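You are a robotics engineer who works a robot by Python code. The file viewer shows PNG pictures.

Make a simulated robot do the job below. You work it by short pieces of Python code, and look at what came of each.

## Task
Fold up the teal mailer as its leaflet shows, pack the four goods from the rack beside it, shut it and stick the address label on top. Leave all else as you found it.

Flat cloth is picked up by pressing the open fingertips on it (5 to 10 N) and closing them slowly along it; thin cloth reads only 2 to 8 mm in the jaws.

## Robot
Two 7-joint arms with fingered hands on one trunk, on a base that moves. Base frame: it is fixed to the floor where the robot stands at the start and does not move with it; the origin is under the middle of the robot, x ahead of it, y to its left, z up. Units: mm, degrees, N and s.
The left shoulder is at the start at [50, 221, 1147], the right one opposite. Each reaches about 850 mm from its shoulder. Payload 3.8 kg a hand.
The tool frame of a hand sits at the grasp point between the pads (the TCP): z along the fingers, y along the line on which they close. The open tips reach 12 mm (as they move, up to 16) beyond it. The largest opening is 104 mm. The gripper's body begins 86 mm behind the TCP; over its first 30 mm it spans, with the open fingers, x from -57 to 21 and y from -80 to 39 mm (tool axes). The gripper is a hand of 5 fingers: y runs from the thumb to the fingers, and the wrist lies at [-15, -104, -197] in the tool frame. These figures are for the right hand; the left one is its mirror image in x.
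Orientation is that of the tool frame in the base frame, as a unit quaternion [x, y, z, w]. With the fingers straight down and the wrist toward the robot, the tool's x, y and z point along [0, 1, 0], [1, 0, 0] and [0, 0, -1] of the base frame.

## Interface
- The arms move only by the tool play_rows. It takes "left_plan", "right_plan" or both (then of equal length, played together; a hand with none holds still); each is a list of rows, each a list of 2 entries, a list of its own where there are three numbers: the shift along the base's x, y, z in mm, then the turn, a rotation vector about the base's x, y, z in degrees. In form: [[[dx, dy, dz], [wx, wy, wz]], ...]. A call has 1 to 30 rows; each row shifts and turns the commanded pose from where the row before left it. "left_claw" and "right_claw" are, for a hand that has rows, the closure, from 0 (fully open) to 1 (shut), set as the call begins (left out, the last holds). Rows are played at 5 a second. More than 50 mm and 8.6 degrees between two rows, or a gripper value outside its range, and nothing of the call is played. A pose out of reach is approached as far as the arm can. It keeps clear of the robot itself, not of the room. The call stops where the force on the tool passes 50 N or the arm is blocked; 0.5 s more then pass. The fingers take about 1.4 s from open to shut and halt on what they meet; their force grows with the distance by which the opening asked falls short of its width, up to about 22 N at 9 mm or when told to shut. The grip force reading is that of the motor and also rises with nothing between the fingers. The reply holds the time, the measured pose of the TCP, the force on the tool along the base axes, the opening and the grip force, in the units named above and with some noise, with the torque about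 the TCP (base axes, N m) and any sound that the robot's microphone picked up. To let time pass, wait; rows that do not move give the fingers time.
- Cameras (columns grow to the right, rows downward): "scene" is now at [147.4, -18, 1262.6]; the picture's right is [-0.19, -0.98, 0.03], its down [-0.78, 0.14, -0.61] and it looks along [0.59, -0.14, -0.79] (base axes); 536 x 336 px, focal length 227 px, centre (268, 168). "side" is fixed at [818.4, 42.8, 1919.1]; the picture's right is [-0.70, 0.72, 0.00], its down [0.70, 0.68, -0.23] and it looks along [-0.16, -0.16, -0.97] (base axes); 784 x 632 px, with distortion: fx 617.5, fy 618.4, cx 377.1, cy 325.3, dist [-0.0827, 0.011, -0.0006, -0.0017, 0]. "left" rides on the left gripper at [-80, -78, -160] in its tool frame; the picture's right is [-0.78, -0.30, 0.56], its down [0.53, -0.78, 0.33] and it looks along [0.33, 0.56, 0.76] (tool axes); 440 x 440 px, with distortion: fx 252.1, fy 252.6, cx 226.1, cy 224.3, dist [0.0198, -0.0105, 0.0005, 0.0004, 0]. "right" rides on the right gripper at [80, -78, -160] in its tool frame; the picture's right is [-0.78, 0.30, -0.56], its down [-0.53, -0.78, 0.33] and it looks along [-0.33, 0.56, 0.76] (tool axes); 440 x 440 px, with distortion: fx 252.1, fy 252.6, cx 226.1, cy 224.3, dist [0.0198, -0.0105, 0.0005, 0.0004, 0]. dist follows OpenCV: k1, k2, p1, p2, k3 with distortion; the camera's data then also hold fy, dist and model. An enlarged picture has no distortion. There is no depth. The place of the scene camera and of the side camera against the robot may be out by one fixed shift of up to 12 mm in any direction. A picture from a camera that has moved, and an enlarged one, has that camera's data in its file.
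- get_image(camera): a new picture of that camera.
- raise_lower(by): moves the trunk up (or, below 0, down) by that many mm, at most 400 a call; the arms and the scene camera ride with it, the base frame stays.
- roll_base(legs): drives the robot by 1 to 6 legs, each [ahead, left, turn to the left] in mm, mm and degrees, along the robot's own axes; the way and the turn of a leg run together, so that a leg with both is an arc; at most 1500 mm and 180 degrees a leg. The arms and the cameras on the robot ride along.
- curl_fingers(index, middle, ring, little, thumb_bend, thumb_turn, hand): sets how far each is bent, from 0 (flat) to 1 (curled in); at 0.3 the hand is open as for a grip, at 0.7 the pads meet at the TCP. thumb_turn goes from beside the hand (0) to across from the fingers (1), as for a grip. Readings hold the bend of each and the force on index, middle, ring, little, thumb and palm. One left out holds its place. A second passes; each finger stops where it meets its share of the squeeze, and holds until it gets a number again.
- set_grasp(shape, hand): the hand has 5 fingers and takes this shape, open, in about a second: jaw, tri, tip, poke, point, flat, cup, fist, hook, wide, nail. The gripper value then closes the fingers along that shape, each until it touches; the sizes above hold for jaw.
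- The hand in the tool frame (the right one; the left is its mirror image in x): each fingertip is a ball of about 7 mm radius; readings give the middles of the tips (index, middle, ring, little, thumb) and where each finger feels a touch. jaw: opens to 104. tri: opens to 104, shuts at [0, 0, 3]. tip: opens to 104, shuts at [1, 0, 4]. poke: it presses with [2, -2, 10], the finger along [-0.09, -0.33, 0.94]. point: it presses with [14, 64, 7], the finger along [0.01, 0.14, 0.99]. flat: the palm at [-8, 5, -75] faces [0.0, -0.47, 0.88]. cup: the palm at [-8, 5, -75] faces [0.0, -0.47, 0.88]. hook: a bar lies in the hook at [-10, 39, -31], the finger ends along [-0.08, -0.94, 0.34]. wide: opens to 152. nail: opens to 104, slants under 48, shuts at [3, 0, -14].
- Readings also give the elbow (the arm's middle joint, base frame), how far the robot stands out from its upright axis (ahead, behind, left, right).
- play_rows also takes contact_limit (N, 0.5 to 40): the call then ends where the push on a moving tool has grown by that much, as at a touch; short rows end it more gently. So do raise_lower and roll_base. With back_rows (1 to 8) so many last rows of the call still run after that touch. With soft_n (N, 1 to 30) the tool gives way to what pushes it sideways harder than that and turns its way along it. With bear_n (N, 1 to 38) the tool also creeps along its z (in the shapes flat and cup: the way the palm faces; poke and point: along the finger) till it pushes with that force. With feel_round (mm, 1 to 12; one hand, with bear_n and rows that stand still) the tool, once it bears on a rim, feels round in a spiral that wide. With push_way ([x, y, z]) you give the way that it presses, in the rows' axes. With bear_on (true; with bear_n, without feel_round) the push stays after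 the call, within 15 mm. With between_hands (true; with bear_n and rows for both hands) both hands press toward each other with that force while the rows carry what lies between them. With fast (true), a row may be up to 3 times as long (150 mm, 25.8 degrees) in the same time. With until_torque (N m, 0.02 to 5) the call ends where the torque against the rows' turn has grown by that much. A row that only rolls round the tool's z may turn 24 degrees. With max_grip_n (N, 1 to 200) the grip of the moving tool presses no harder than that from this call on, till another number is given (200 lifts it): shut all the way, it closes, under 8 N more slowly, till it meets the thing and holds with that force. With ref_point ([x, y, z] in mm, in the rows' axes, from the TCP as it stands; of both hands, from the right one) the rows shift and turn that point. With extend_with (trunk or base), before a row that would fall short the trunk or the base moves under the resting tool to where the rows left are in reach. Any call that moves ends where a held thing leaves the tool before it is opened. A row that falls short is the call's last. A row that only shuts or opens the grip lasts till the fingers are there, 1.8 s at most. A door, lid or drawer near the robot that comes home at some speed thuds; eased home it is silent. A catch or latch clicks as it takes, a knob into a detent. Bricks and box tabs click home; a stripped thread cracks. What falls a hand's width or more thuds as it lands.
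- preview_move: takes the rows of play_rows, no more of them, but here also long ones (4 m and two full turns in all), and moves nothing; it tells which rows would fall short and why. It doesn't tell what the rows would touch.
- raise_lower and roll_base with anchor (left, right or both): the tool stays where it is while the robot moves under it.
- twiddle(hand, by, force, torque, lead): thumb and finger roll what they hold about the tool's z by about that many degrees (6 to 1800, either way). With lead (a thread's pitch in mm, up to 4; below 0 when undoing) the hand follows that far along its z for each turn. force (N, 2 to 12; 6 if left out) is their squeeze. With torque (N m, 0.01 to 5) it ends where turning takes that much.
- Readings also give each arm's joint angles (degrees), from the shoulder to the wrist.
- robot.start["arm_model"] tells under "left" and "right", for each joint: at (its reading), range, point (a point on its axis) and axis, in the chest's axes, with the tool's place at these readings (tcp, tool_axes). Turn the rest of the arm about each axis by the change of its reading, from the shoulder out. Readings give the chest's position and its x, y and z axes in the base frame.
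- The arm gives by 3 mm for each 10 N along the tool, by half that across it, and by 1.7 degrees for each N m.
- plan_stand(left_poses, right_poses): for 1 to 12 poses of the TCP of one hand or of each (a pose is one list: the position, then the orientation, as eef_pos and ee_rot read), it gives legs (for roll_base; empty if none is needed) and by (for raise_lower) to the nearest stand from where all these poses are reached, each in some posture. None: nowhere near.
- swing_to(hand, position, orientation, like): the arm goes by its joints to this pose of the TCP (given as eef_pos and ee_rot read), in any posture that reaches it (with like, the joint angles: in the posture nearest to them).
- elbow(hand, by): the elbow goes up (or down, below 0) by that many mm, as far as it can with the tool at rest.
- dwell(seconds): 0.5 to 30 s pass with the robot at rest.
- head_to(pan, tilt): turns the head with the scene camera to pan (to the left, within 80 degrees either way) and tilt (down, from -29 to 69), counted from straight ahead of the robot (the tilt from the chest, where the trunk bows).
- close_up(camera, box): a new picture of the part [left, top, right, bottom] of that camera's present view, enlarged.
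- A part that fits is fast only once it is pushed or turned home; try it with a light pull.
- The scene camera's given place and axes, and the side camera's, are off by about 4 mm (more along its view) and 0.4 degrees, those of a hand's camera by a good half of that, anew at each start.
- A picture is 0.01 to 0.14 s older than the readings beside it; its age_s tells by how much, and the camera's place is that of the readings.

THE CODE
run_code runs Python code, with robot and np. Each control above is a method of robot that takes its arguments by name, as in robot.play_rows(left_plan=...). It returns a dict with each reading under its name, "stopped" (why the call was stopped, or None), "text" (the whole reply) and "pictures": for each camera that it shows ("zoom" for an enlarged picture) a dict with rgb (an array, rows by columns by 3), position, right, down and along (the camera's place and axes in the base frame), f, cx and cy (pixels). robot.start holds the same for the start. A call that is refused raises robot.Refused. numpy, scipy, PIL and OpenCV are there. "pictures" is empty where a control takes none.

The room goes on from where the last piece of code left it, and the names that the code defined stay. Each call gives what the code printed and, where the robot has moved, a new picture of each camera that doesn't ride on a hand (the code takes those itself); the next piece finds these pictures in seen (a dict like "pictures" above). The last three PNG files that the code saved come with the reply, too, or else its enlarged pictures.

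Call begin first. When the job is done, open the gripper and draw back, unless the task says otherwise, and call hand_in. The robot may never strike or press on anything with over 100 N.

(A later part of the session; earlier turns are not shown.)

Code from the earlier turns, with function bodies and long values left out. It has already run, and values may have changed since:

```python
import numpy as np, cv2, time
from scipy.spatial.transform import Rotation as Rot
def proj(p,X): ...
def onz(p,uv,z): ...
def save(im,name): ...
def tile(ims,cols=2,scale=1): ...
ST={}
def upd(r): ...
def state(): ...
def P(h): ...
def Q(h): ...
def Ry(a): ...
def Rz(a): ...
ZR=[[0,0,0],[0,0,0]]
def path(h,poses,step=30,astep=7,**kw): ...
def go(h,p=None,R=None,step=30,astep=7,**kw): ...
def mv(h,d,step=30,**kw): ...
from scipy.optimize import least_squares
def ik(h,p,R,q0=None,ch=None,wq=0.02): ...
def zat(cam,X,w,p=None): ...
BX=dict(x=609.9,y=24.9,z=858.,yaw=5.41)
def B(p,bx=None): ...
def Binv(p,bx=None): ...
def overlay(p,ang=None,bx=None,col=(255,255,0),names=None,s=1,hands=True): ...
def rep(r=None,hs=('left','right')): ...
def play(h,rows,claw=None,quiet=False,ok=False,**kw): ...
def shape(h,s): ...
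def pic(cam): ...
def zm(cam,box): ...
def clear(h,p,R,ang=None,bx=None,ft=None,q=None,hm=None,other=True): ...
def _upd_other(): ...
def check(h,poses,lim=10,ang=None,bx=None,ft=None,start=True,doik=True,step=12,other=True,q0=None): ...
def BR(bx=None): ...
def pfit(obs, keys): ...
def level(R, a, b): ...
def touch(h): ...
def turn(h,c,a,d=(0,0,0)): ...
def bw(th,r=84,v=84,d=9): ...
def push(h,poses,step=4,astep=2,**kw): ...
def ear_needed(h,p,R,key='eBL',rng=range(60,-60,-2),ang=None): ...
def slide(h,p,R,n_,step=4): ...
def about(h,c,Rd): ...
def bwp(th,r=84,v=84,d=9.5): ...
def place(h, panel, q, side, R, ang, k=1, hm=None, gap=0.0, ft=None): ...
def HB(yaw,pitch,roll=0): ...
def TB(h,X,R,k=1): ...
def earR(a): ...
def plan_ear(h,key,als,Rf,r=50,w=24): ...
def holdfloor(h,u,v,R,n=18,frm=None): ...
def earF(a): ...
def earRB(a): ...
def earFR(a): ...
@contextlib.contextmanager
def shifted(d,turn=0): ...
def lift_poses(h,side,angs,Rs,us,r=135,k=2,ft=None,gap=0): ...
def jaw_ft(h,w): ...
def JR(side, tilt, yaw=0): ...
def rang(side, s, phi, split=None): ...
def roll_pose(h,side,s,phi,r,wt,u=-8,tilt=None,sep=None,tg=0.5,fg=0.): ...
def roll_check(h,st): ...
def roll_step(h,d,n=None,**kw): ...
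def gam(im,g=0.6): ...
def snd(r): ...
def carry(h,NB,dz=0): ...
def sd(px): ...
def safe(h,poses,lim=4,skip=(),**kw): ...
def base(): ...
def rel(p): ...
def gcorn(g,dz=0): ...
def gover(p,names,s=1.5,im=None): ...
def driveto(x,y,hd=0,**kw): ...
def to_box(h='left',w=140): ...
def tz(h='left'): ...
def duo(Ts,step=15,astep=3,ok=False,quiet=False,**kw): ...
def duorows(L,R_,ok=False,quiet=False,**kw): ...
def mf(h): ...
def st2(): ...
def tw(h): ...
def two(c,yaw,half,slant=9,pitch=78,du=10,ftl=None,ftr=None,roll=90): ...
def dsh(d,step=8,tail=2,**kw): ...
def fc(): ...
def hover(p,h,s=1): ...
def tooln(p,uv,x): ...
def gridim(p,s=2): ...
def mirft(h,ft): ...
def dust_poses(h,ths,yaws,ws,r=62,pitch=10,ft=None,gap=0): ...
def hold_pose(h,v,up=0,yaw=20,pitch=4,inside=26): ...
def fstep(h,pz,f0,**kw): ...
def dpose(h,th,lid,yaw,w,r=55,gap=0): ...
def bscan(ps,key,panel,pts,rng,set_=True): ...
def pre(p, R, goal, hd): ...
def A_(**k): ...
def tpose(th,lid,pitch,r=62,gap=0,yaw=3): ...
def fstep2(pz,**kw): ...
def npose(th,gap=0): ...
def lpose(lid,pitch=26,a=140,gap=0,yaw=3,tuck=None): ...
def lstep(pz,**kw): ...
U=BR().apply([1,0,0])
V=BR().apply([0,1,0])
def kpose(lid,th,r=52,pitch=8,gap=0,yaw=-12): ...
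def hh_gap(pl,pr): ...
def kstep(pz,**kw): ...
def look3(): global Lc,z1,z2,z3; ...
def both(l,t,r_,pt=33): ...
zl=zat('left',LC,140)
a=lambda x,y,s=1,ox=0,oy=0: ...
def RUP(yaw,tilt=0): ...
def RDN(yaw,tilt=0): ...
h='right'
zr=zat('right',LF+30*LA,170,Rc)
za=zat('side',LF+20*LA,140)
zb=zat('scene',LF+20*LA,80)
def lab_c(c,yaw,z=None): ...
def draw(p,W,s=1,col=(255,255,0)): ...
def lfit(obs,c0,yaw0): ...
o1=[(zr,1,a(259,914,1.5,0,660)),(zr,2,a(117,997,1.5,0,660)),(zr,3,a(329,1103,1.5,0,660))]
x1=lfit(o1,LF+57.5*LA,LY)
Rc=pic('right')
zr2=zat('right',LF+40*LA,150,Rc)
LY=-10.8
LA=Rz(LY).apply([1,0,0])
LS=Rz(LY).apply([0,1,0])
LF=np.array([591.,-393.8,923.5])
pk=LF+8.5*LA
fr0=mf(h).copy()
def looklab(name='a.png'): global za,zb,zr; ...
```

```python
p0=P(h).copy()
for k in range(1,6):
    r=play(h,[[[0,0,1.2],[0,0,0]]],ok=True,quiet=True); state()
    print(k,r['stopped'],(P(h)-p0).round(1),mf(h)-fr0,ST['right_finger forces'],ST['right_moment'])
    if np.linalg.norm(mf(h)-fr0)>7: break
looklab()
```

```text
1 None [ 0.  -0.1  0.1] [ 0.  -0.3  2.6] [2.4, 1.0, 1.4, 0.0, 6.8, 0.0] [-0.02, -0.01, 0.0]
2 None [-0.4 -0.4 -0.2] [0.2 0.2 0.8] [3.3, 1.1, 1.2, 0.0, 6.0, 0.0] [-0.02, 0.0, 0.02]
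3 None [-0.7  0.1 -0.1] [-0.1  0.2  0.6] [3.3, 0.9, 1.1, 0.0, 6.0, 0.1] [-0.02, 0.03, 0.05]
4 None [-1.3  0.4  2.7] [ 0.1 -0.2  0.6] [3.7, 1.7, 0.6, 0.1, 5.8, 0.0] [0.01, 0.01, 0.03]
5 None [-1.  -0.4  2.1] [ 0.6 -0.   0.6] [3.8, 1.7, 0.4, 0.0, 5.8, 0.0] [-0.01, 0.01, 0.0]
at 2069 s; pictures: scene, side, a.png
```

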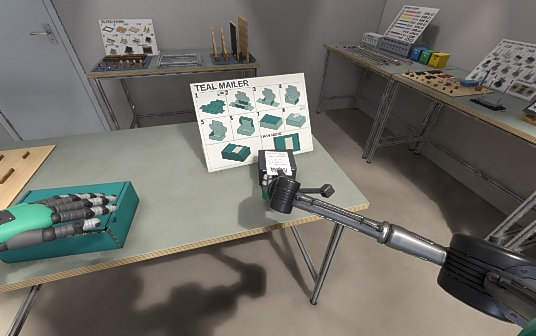

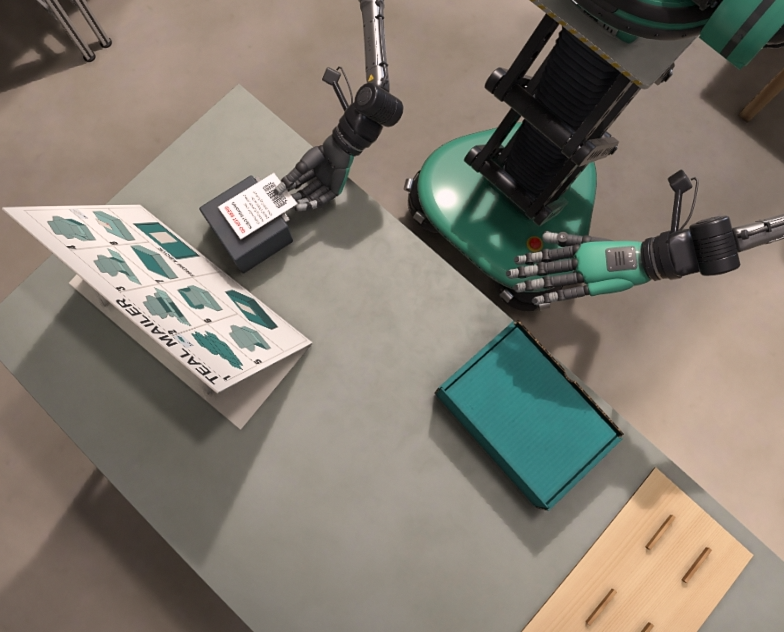

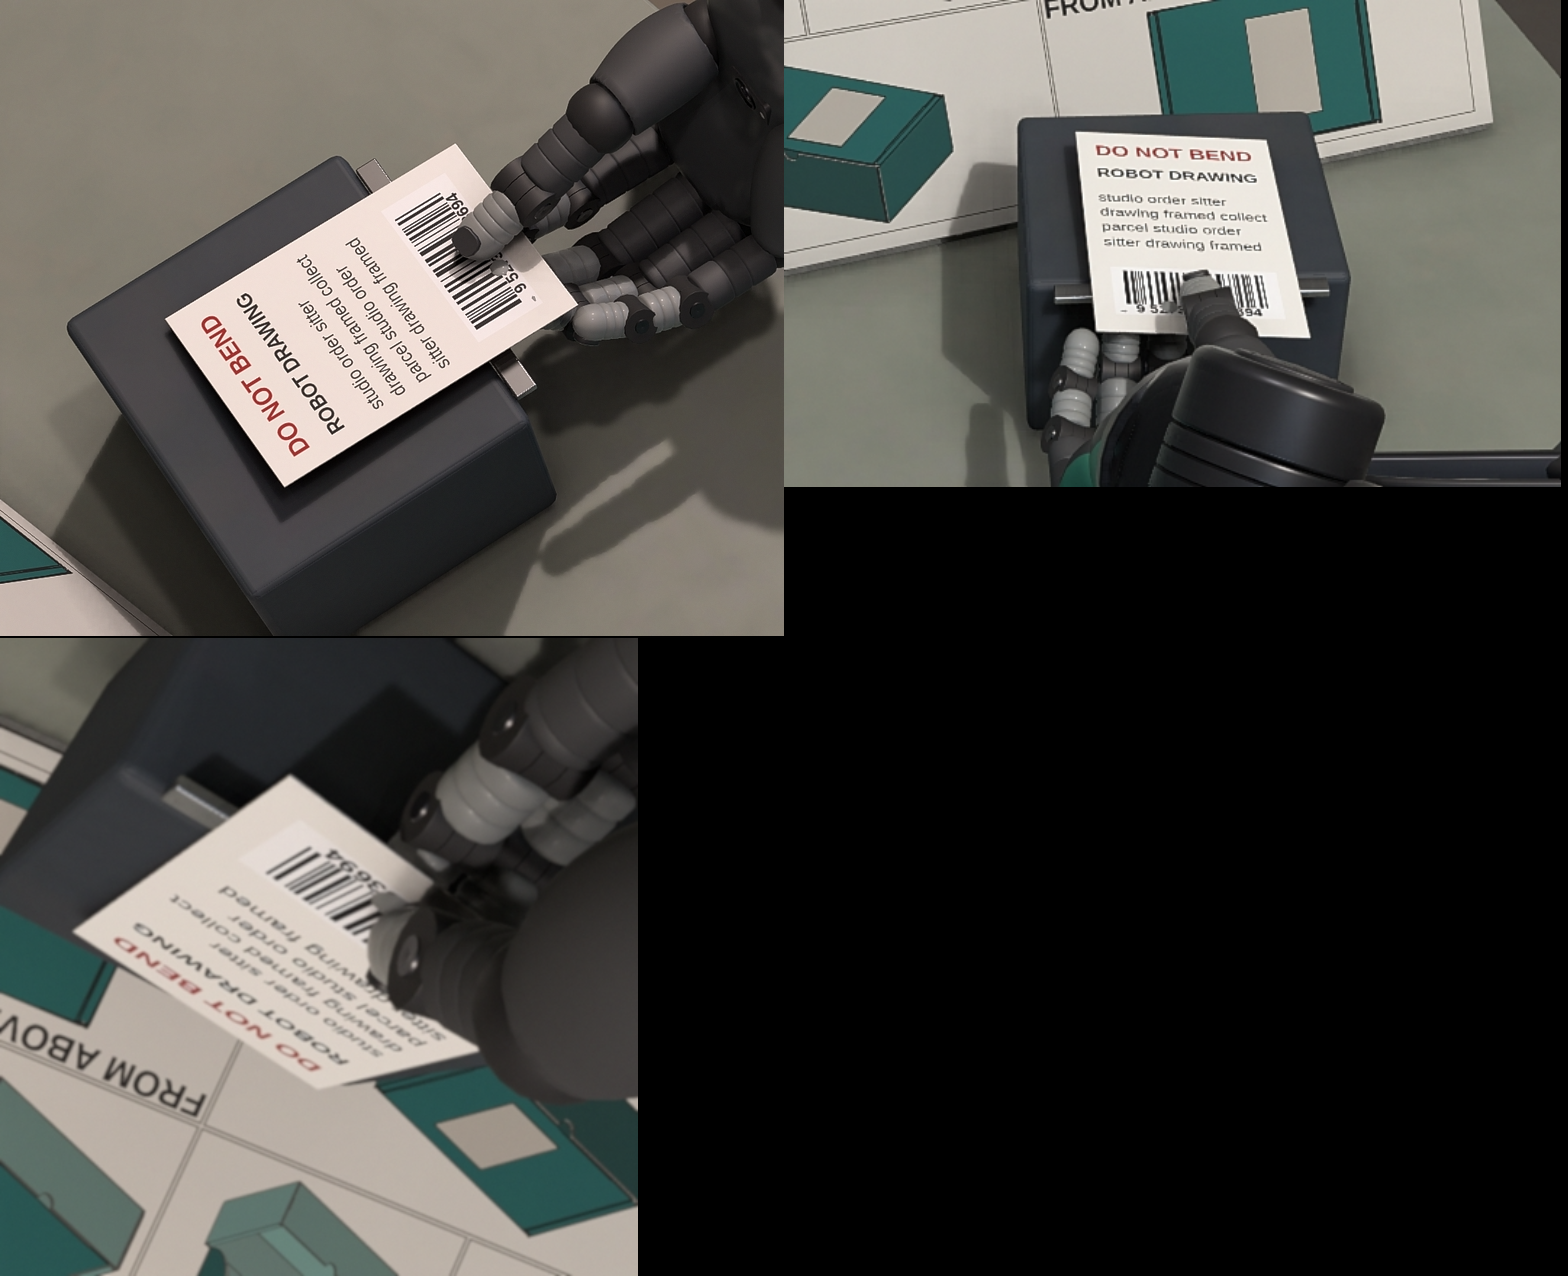

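```python
mv(h,[0,0,25],step=5,quiet=True)
go(h,P(h)+[-30,10,50],RUP(-6),step=10,astep=2)
looklab()
Rc=pic('right')
save(tile([cv2.resize(zr['rgb'],None,fx=2,fy=2,interpolation=cv2.INTER_CUBIC),cv2.resize(za['rgb'],None,fx=1.4,fy=1.4)],2),'b.png')
```

```text
r p [ 571.6 -385.8 1003.3] F [ 0.8 -0.5 -0.3] w 0.0 ff [3.8, 1.5, 0.5, 0.0, 5.7, 0.0] q [42, 43, -54, 111, 9, -73, -116]
at 2072 s; pictures: scene, side, a.png
```

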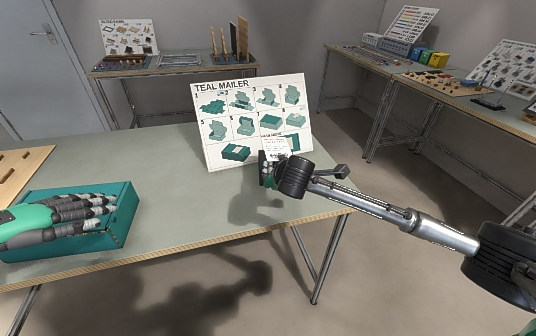

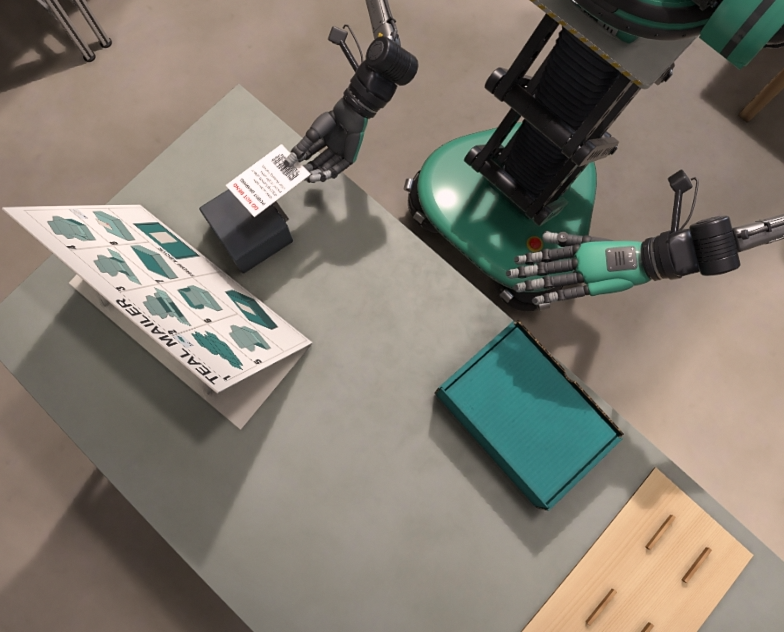

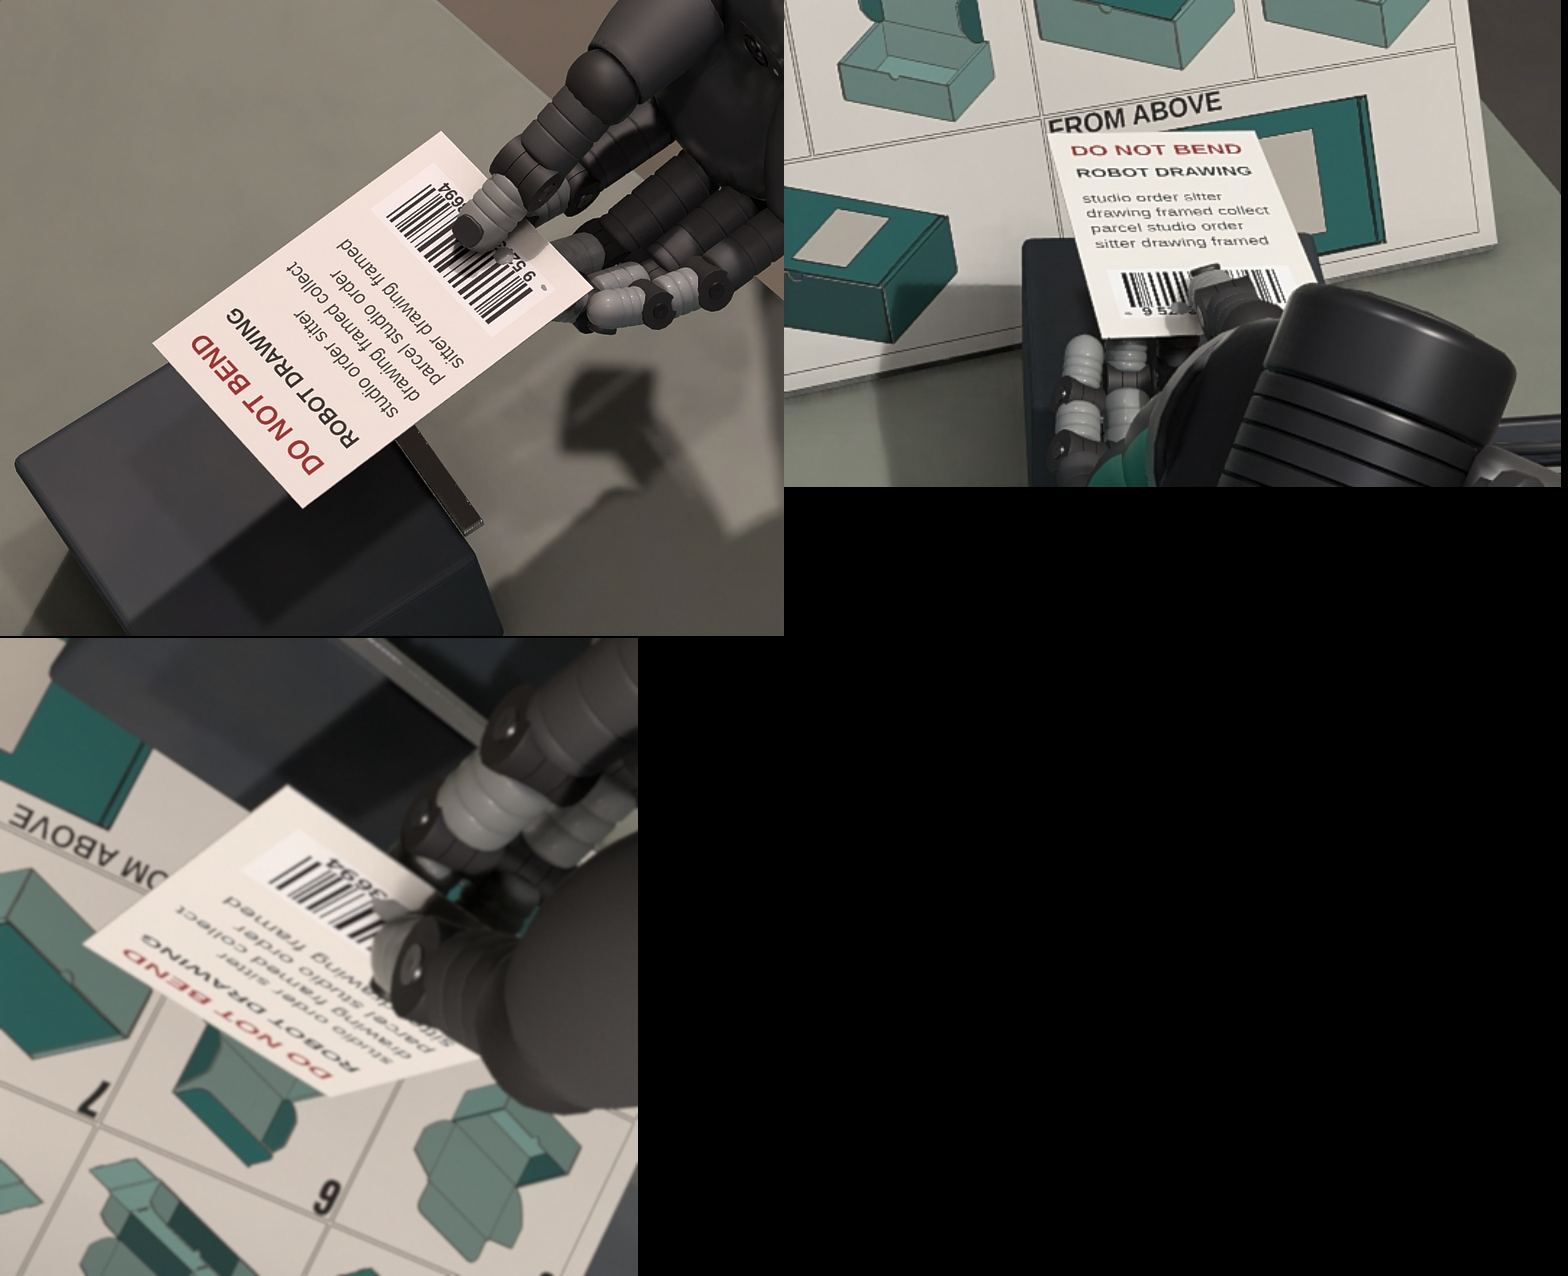

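```python
LCN=np.array([[-57.5,38.2,0],[-57.5,-38.2,0],[57.5,-38.2,0],[57.5,38.2,0]])
def lpose6(oh,os_,c0,R0):
    def f(x):
        R=R0*Rot.from_rotvec(np.radians(x[3:6])); W=x[:3]+R.apply(LCN); r=[]
        for p,k,uv in oh: r+=list(proj(p,[W[k]])[0]-uv)
        for p,k,uv in os_: r+=list(proj(p,[W[k]+np.r_[x[6:8],0]])[0]-uv)
        pin=R.inv().apply(P('right')+Q('right').apply([0,0,3.5])-x[:3])[2]
        return np.r_[r,0.5*pin,0.02*x[6:8]]
    s=least_squares(f,np.r_[c0,0,0,0,0,0]); R=R0*Rot.from_rotvec(np.radians(s.x[3:6])); print('c',s.x[:3].round(1),'zyx',R.as_euler('ZYX',degrees=True).round(1),'side off',s.x[6:].round(1),'res',s.fun.round(1)); return s.x[:3],R
oh=[(zr,1,a(287,784,1.45,0,638)),(zr,2,a(81,944,1.45,0,638)),(zr,3,a(333,1098,1.45,0,638))]
os_=[(za,0,a(593,287)),(za,1,a(441,131)),(za,2,a(152,344)),(za,3,a(302,509))]
c_,Rl_=lpose6(oh,os_,P(h)+[48,-5,0],Rz(-6))
LT_c=Q(h).inv().apply(c_-P(h)); LT_R=Q(h).inv()*Rl_; print(LT_c)
z=zm('side',[130,205,210,270]); save(np.ascontiguousarray(cv2.resize(z['rgb'],None,fx=1.5,fy=1.5)),'a.png')
```

```text
c [ 616.4 -387.8 1005.6] zyx [-4.7 -2.3  4.3] side off [-1.  -7.6] res [ 0.1 -0.1  0.3 -0.  -0.4  0.1  0.3  0.4 -0.2 -0.6 -0.2  0.3  0.2 -0.1 -0.2 -0.  -0.2]
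[-2.8 -2.3 44.8]
at 2072 s; pictures: a.png
```

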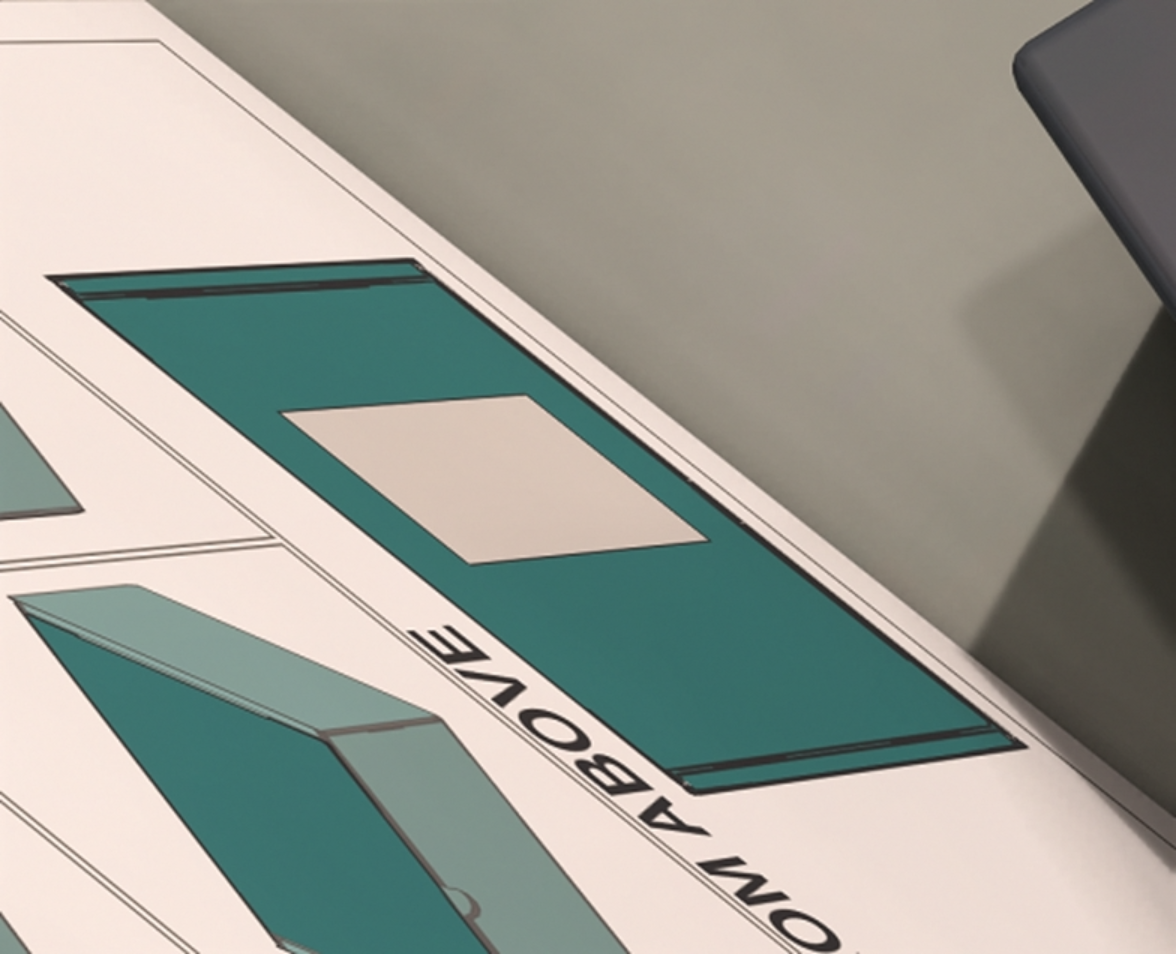

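```python
src=np.float32([[48,277],[414,260],[1026,746],[693,794]]); dst=np.float32([[84.2,-128.4],[-84.2,-128.4],[-84.2,128.4],[84.2,128.4]])
Hm=cv2.getPerspectiveTransform(src,dst)
lc=cv2.perspectiveTransform(np.float32([[[278,412],[528,394],[710,541],[470,565]]]),Hm)[0]; print(lc.round(1),lc.mean(0))
print('notch',cv2.perspectiveTransform(np.float32([[[690,482],[742,523]]]),Hm)[0])
M=np.array([[0,-3,450],[-3,0,300],[0,0,1.]])@Hm
im=cv2.warpPerspective(cv2.resize(z['rgb'],None,fx=1.5,fy=1.5),M,(900,600)); save(im,'a.png')
```

```text
[[ 58.9 -58.6]
 [-59.2 -58.7]
 [-58.   18.3]
 [ 58.5  18.4]] [  0.  -20.2]
notch [[-82.6 -10.3]
 [-82.7  11.4]]
at 2072 s; pictures: a.png
```

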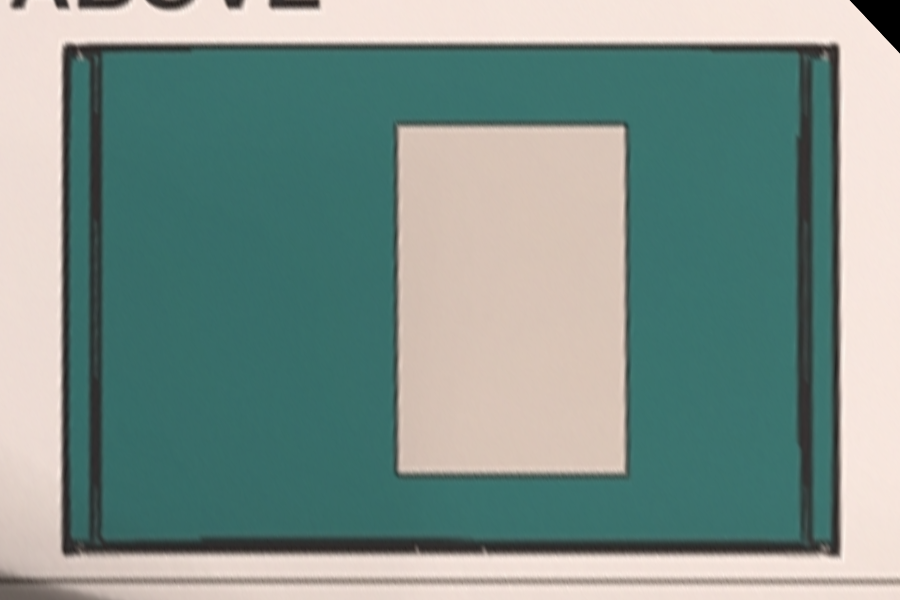

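```python
mv(h,[-30,0,25],step=10,quiet=True)
driveto(-25,290,0)
upd(robot.head_to(pan=-12,tilt=36))
rep()
zs=zat('side',B([0,0,80]),300); zc=zat('scene',B([0,0,80]),190)
save(np.ascontiguousarray(overlay(zs,s=2,names=['lid','front','rL','rR','back'])),'a.png')
save(overlay(zc,s=2,names=['lid','front','rL','rR','back']),'b.png')
```

```text
base [-23.9 285.1  -0.2]
l p [394.1 542.7 999.5] F [-0.9  0.6 -0.7] w 0.0 ff [0.0, 0.0, 0.0, 0.1, 0.0, 0.0] q [30, 93, -41, 124, 104, -32, -25]
r p [ 537.1   98.6 1027.6] F [-0.6  0.7  0.5] w 0.0 ff [4.0, 1.3, 0.8, 0.0, 5.9, 0.0] q [42, 46, -53, 119, 11, -78, -115]
at 2078 s; pictures: scene, side, a.png, b.png
```

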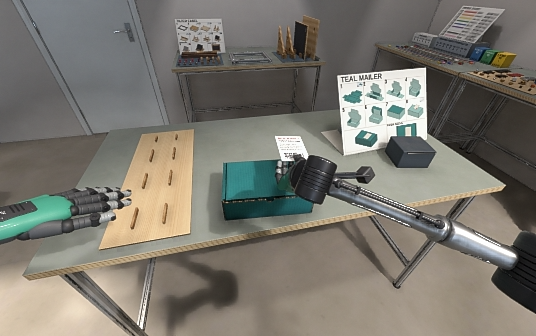

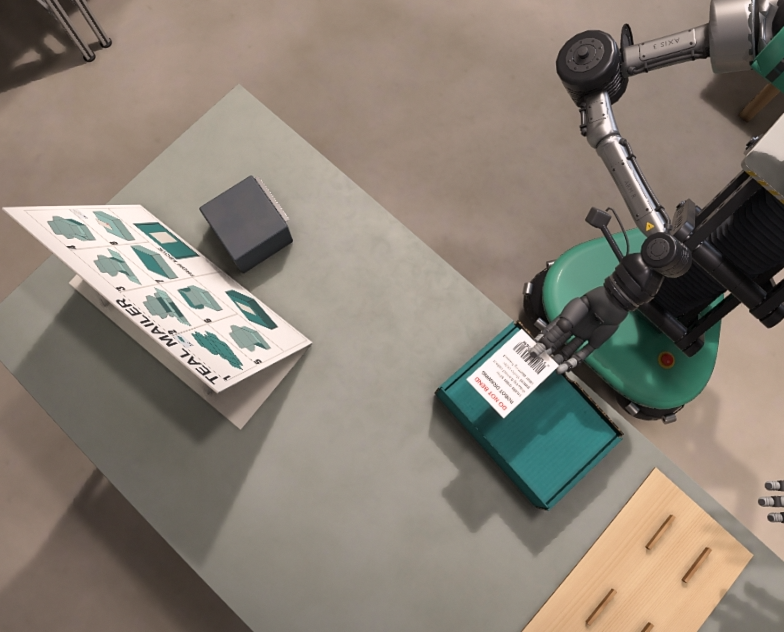

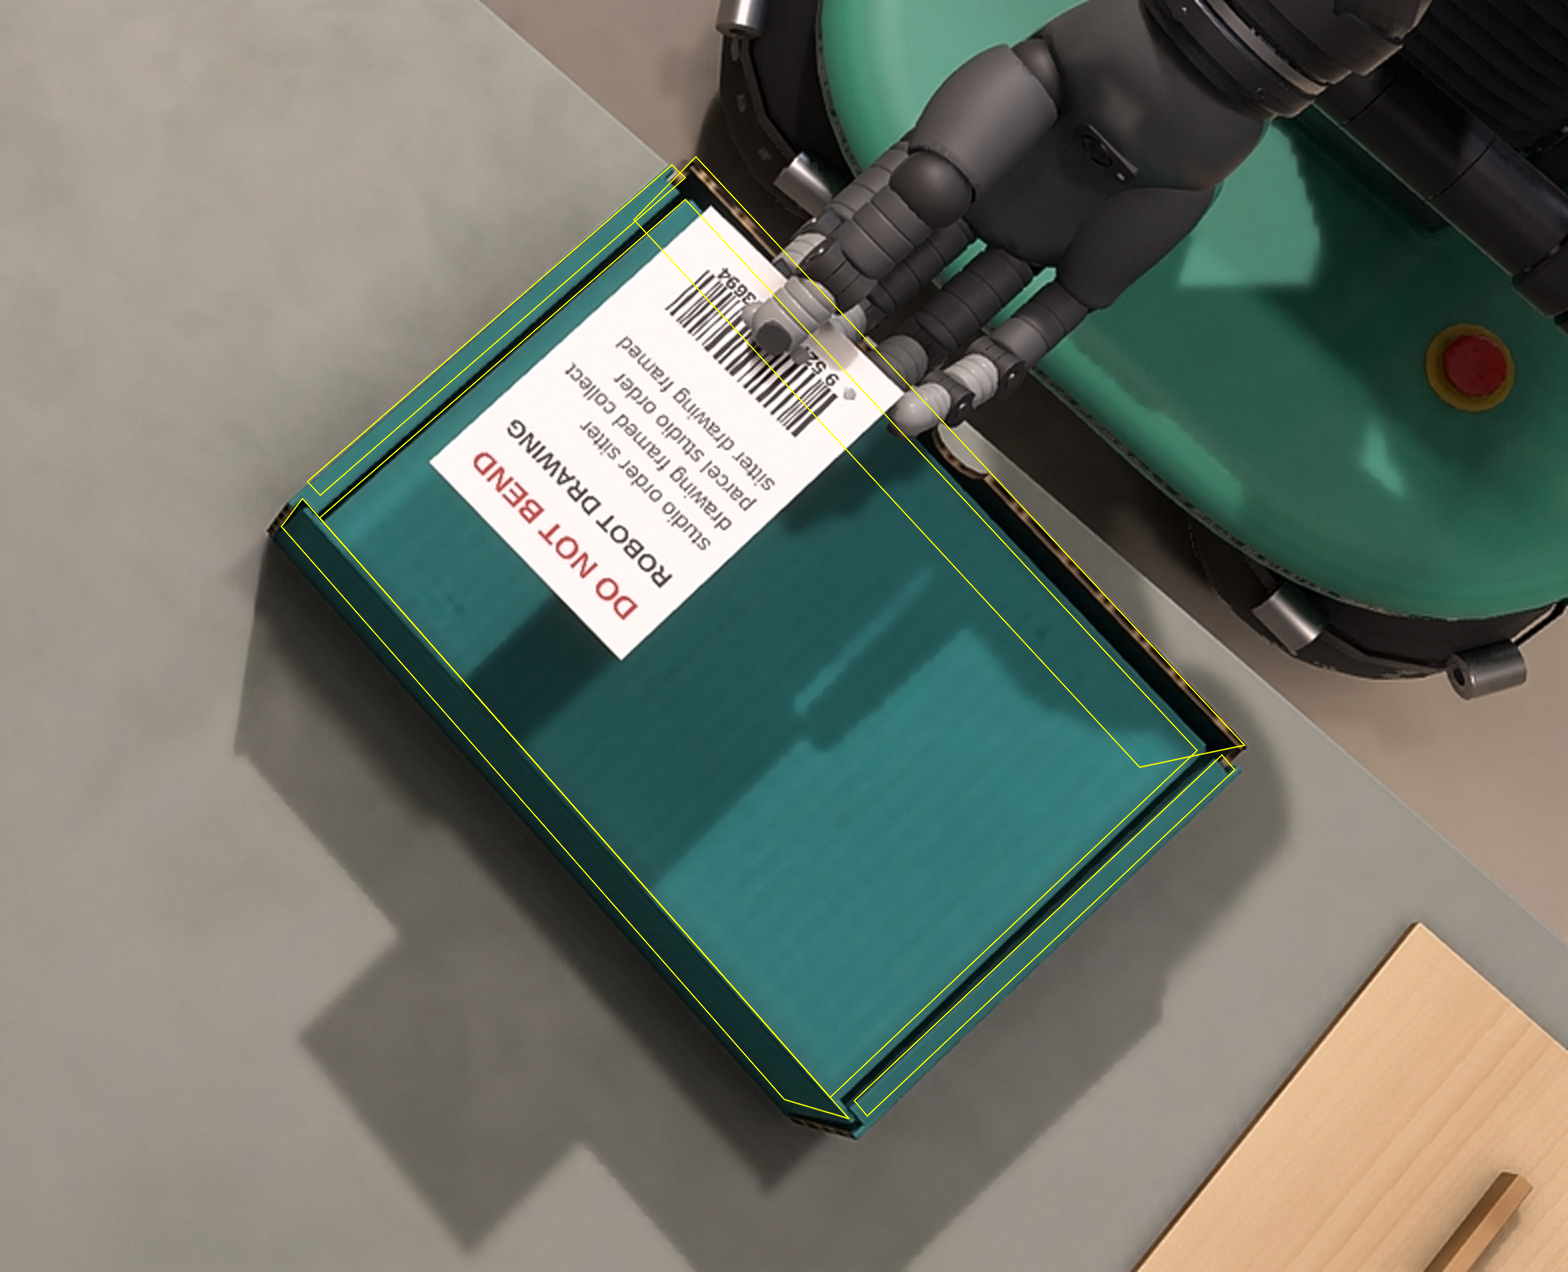

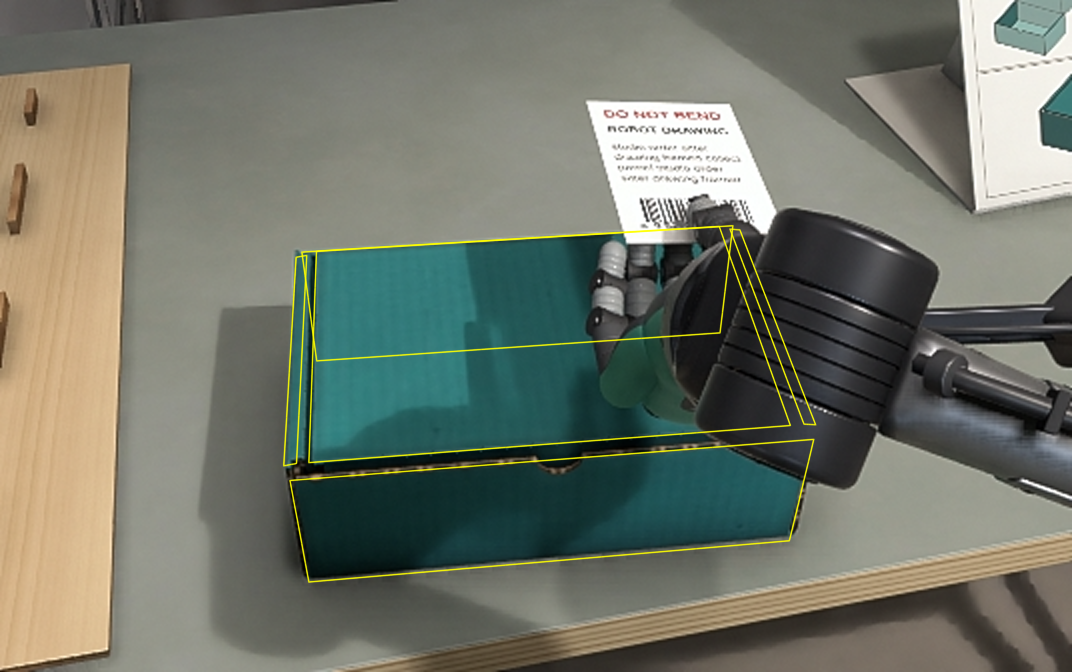

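```python
d=1.2*U+0.8*V; BX['x']+=d[0]; BX['y']+=d[1]; BX['yaw']-=0.2; U=BR().apply([1,0,0]); V=BR().apply([0,1,0])
def lab_pose(tau,up=0,du=0,dv=0,dyaw=0):
    Rl=BR()*Rz(dyaw)*Ry(tau); far=B([58.5+du,-20+dv,82.8+up]); c=far-Rl.apply([57.5,0,0])
    R=Rl*LT_R.inv(); return c-R.apply(LT_c),R
for tau in (12,14,16):
    p,R=lab_pose(tau); print(tau,Binv(p).round(1),{k:(round(v[0],1),v[1]) for k,v in clear('right',p,R).items() if v[0]<15},np.round(ik('right',p,R)[0]).astype(int).tolist())
shape('left','point'); shape('left','point'); print(ST['left_fingertips'])
RPn=HB(-55,22,0)
def pin_pose(up=0,u=46,v=-20): return TB('left',[u,v,82.8+3+7.5+up],RPn,0)
p,R=pin_pose(); print({k:(round(v[0],1),v[1]) for k,v in clear('left',p,R,other=False).items() if v[0]<25},hh_gap((p,R),lab_pose(15)))
check('left',[(P('left')+[150,-50,30],RPn),pin_pose(70,v=40),pin_pose(25)],lim=25)
```

```text
12 [-41.7 -21.7 103.7] {'front': (-7.7, 'ring0'), 'lid': (-9.1, 'middle1'), 'tuck': (-8.6, 'ring1')} [45, 33, -58, 106, 16, -86, -120]
14 [-40.9 -21.7 107.2] {'front': (-7.3, 'middle0'), 'lid': (-8.7, 'middle1'), 'tuck': (-6.6, 'middle1')} [46, 33, -57, 105, 19, -87, -121]
16 [-40.  -21.7 110.7] {'front': (-4.7, 'middle0'), 'lid': (-5.4, 'middle1'), 'tuck': (-5.5, 'middle1')} [47, 32, -56, 105, 22, -89, -122]
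[[-13.6, 57.5, 3.1], [9.8, -7.0, -56.3], [24.9, -11.0, -62.7], [37.8, -9.6, -66.7], [-18.0, 30.7, -26.2]]
{'lid': (3.4, 'index_tip')} (35, 'little_tip', 'thumb0')
0 [ 544.  493. 1030.] q [53, 53, -42, 85, 104, -59, -48] err 0 marg 28 
1 [ 618.  251. 1000.] q [67, 16, -57, 59, 85, -49, -37] err 0 marg 39 
2 [612. 192. 955.] q [65, 7, -59, 51, 82, -42, -38] err 0 marg 30
at 2080 s; pictures: scene, side
```

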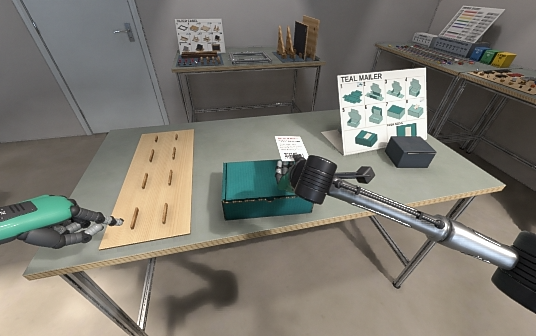

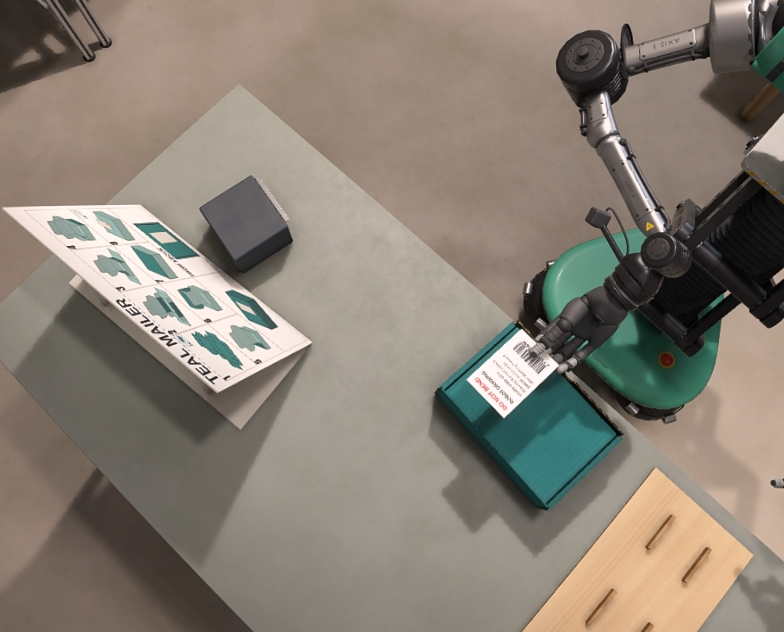

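```python
for tau in (20,22,24):
    p,R=lab_pose(tau); print(tau,Binv(p).round(1),{k:(round(v[0],1),v[1]) for k,v in clear('right',p,R).items() if v[0]<15},np.round(ik('right',p,R)[0]).astype(int).tolist())
TAU=22
safe('right',[lab_pose(TAU,up=40),lab_pose(TAU,up=12)],lim=5,step=10,astep=2.5)
safe('left',[(P('left')+[150,-50,30],RPn),pin_pose(70,v=90)],lim=10,step=25,astep=4)
def lab_now(): return P('right')+Q('right').apply(LT_c)+(Q('right')*LT_R).apply(LCN)
def lookput(name='a.png',W=None):
    global za,zb,zr,zl
    c=B([0,-20,95]); za=zat('side',c,170); zb=zat('scene',c,110); zr=zat('right',c,210); zl=zat('left',c,230)
    W=lab_now() if W is None else W; T=B(LCN+[1,-20,82])
    def dd(p,s):
        im=draw(p,W,s); uv=proj(p,np.vstack([T,T[:1]]))
        for a_,b_ in zip(uv[:-1],uv[1:]): cv2.line(im,tuple(np.round((a_+.5)*s).astype(int)),tuple(np.round((b_+.5)*s).astype(int)),(255,0,255),1,cv2.LINE_AA)
        return im
    save(tile([dd(za,1),dd(zb,1.45),dd(zr,1.45),dd(zl,1.45)],2),name)
lookput()
```

```text
20 [-37.8 -21.7 117.5] {'front': (4.6, 'middle1'), 'lid': (2.6, 'middle1'), 'tuck': (3.1, 'middle1')} [49, 31, -55, 103, 26, -92, -125]
22 [-36.6 -21.7 120.8] {'front': (8.7, 'middle1'), 'lid': (7.1, 'middle1'), 'tuck': (7.7, 'middle1')} [50, 30, -54, 101, 29, -93, -126]
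24 [-35.2 -21.7 124.1] {'front': (13.2, 'middle1'), 'lid': (11.8, 'middle1'), 'tuck': (12.4, 'middle1')} [51, 29, -53, 100, 31, -95, -127]
0 [ 545.  143. 1013.]  
1 [545. 143. 985.]  
r p [544.5 143.2 984. ] F [ 0.7  0.2 -1.3] w 0.0 ff [3.7, 1.5, 0.1, 0.0, 5.3, 0.0] q [52, 31, -54, 103, 30, -94, -125]
0 [ 544.  493. 1030.]  
1 [622. 301. 999.]  
l p [619.2 300.2 997.8] F [0.  0.7 0.2] w 0.0 ff [0.0, 0.0, 0.0, 0.0, 0.1, 0.0] q [63, 20, -51, 62, 86, -52, -41]
at 2086 s; pictures: scene, side, a.png
```

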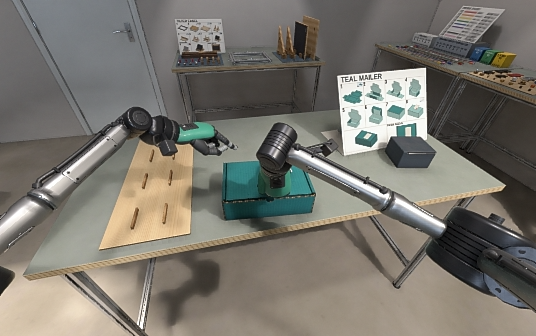

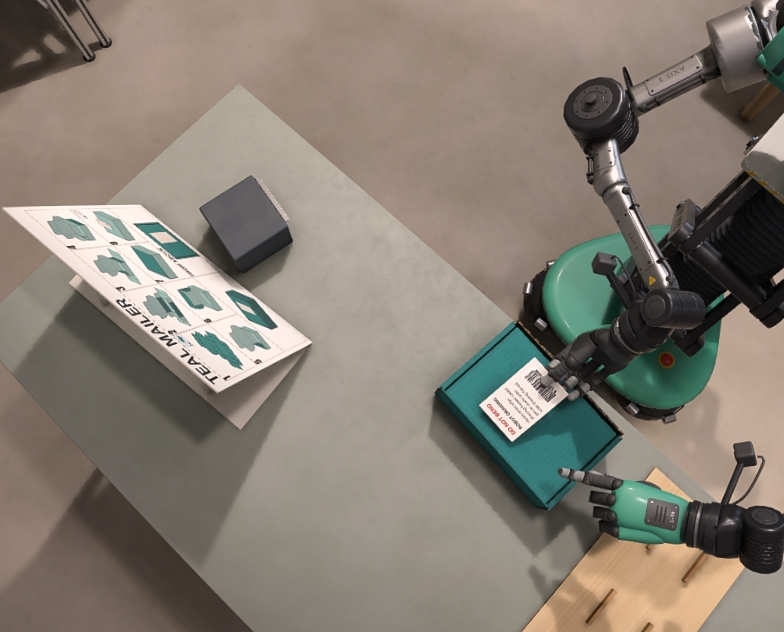

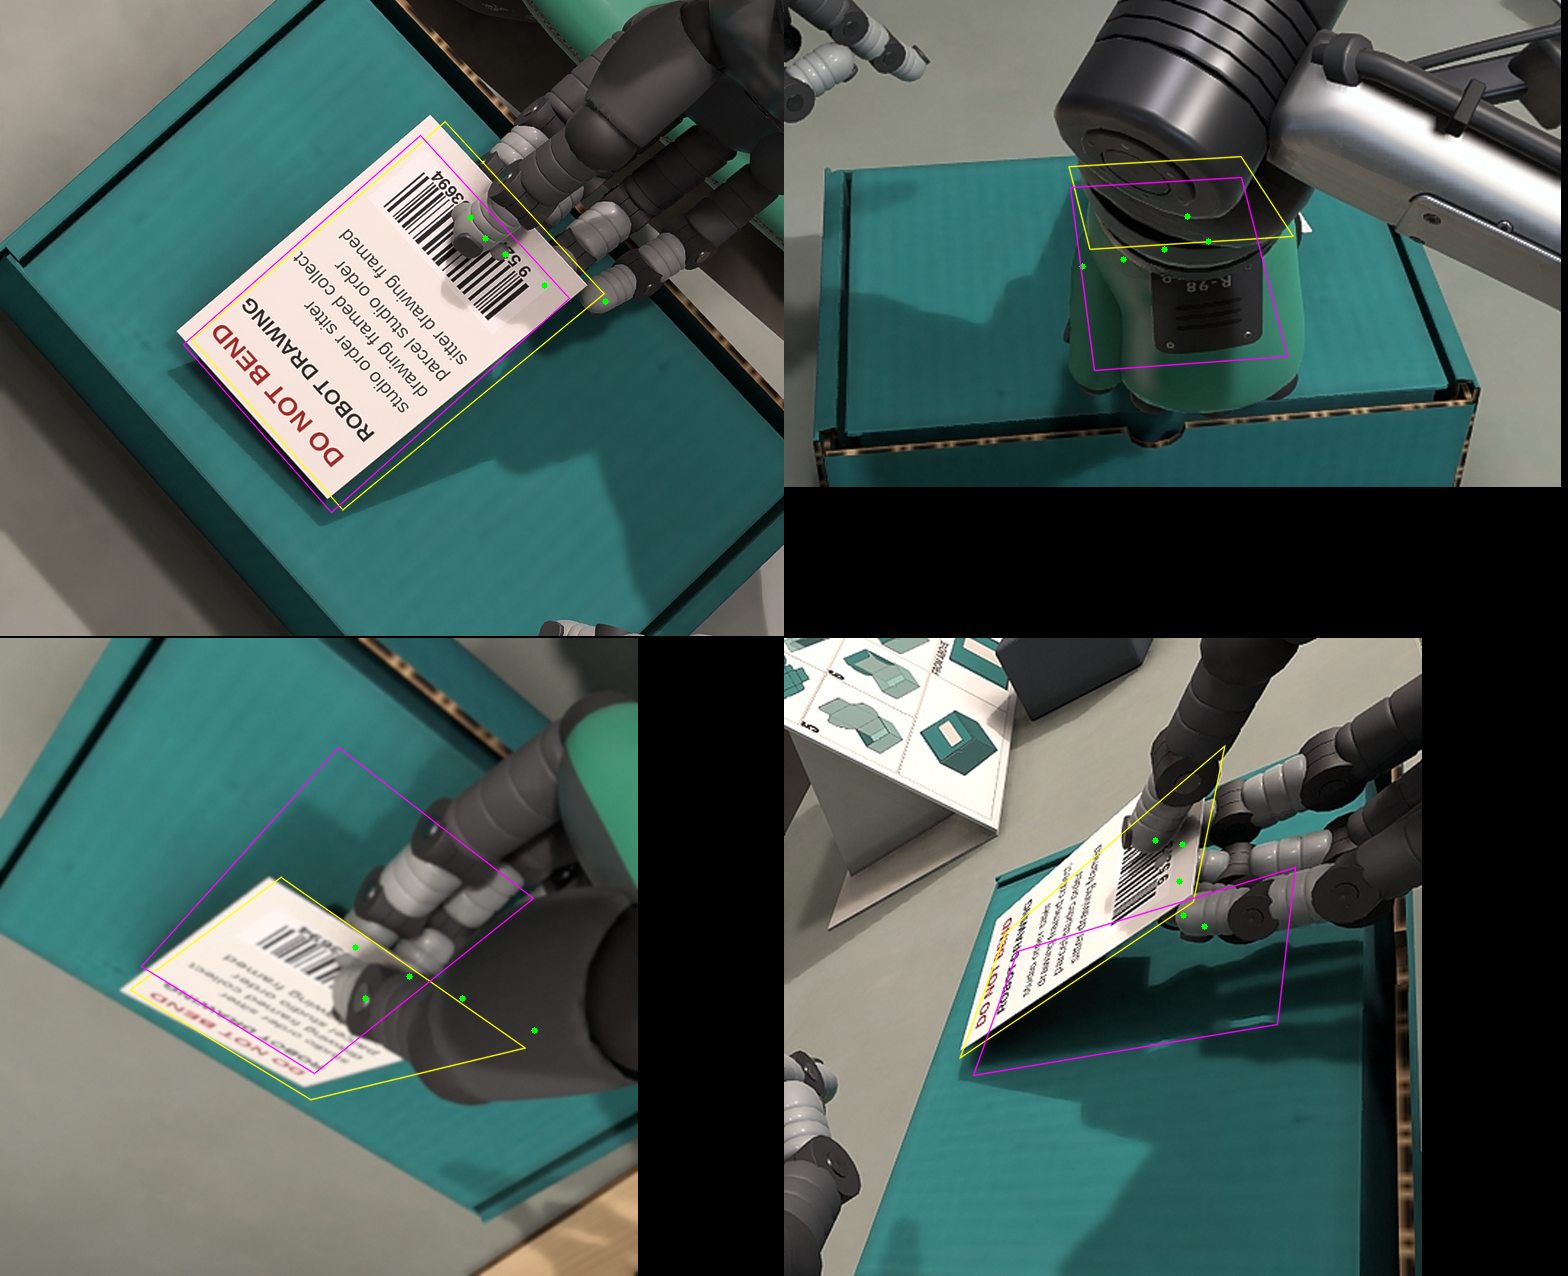

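```python
oh=[(zr,1,a(269,876,1.45,0,638)),(zr,2,a(119,992,1.45,0,638)),(zr,3,a(305,1088,1.45,0,638))]
os_=[(za,0,a(588,286)),(za,1,a(431,115)),(za,2,a(177,332)),(za,3,a(328,499))]
c_,Rl_=lpose6(oh,os_,P(h)+Q(h).apply(LT_c),Q(h)*LT_R)
LT_c=Q(h).inv().apply(c_-P(h)); LT_R=Q(h).inv()*Rl_; print(LT_c)
W=lab_now(); print(Binv(W).round(1))
Ws=np.array([onz(za,[uv],W[k][2])[0] for _,k,uv in os_]); off=(Ws-W).mean(0); print('side minus robot',BR().inv().apply(off))
```

```text
c [587.4 138.6 965.7] zyx [-5.8 21.2 -3.9] side off [-0.4 -2.5] res [ 0.   0.3 -0.1 -0.4  0.  -0.   0.3 -0.8  0.3 -0.  -0.2  0.1 -0.4  0.7  0.7 -0.  -0.1]
[-0.7 -0.8 47.1]
[[-48.9  16.4 132.1]
 [-47.2 -59.9 136.9]
 [ 60.  -60.2  95.3]
 [ 58.3  16.1  90.5]]
side minus robot [-0.1 -2.5  0. ]
at 2086 s; pictures: none, as the robot has not moved
```

```python
p,R=lab_pose(TAU,dv=2); print({k:(round(v[0],1),v[1]) for k,v in clear('right',p,R).items() if v[0]<15})
go('right',*lab_pose(TAU,up=8,dv=2),step=3,astep=1.5,quiet=True)
go('right',*lab_pose(TAU,up=0.5,dv=2),step=2,astep=1.5)
safe('left',[pin_pose(25,u=47,v=-18)],lim=8,step=20,astep=4)
go('left',*pin_pose(9,u=47,v=-18),step=6)
lookput()
```

```text
{'front': (11.7, 'middle1'), 'lid': (11.3, 'middle1'), 'tuck': (11.8, 'middle1')}
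r p [546.8 147.  976.2] F [-0.6  0.4 -1.2] w 0.0 ff [3.7, 1.9, 0.1, 0.0, 5.6, 0.1] q [50, 30, -53, 101, 31, -92, -124]
0 [613. 194. 954.]  
l p [615.2 196.3 954.6] F [-0.1 -1.3 -0.5] w 0.0 ff [0.0, 0.0, 0.0, 0.1, 0.0, 0.1] q [64, 6, -56, 50, 81, -44, -39]
l p [615.  194.  938.6] F [-0.6 -1.6  0.1] w 0.0 ff [0.0, 0.0, 0.0, 0.1, 0.0, 0.1] q [63, 5, -56, 49, 81, -43, -41]
at 2092 s; pictures: scene, side, a.png
```

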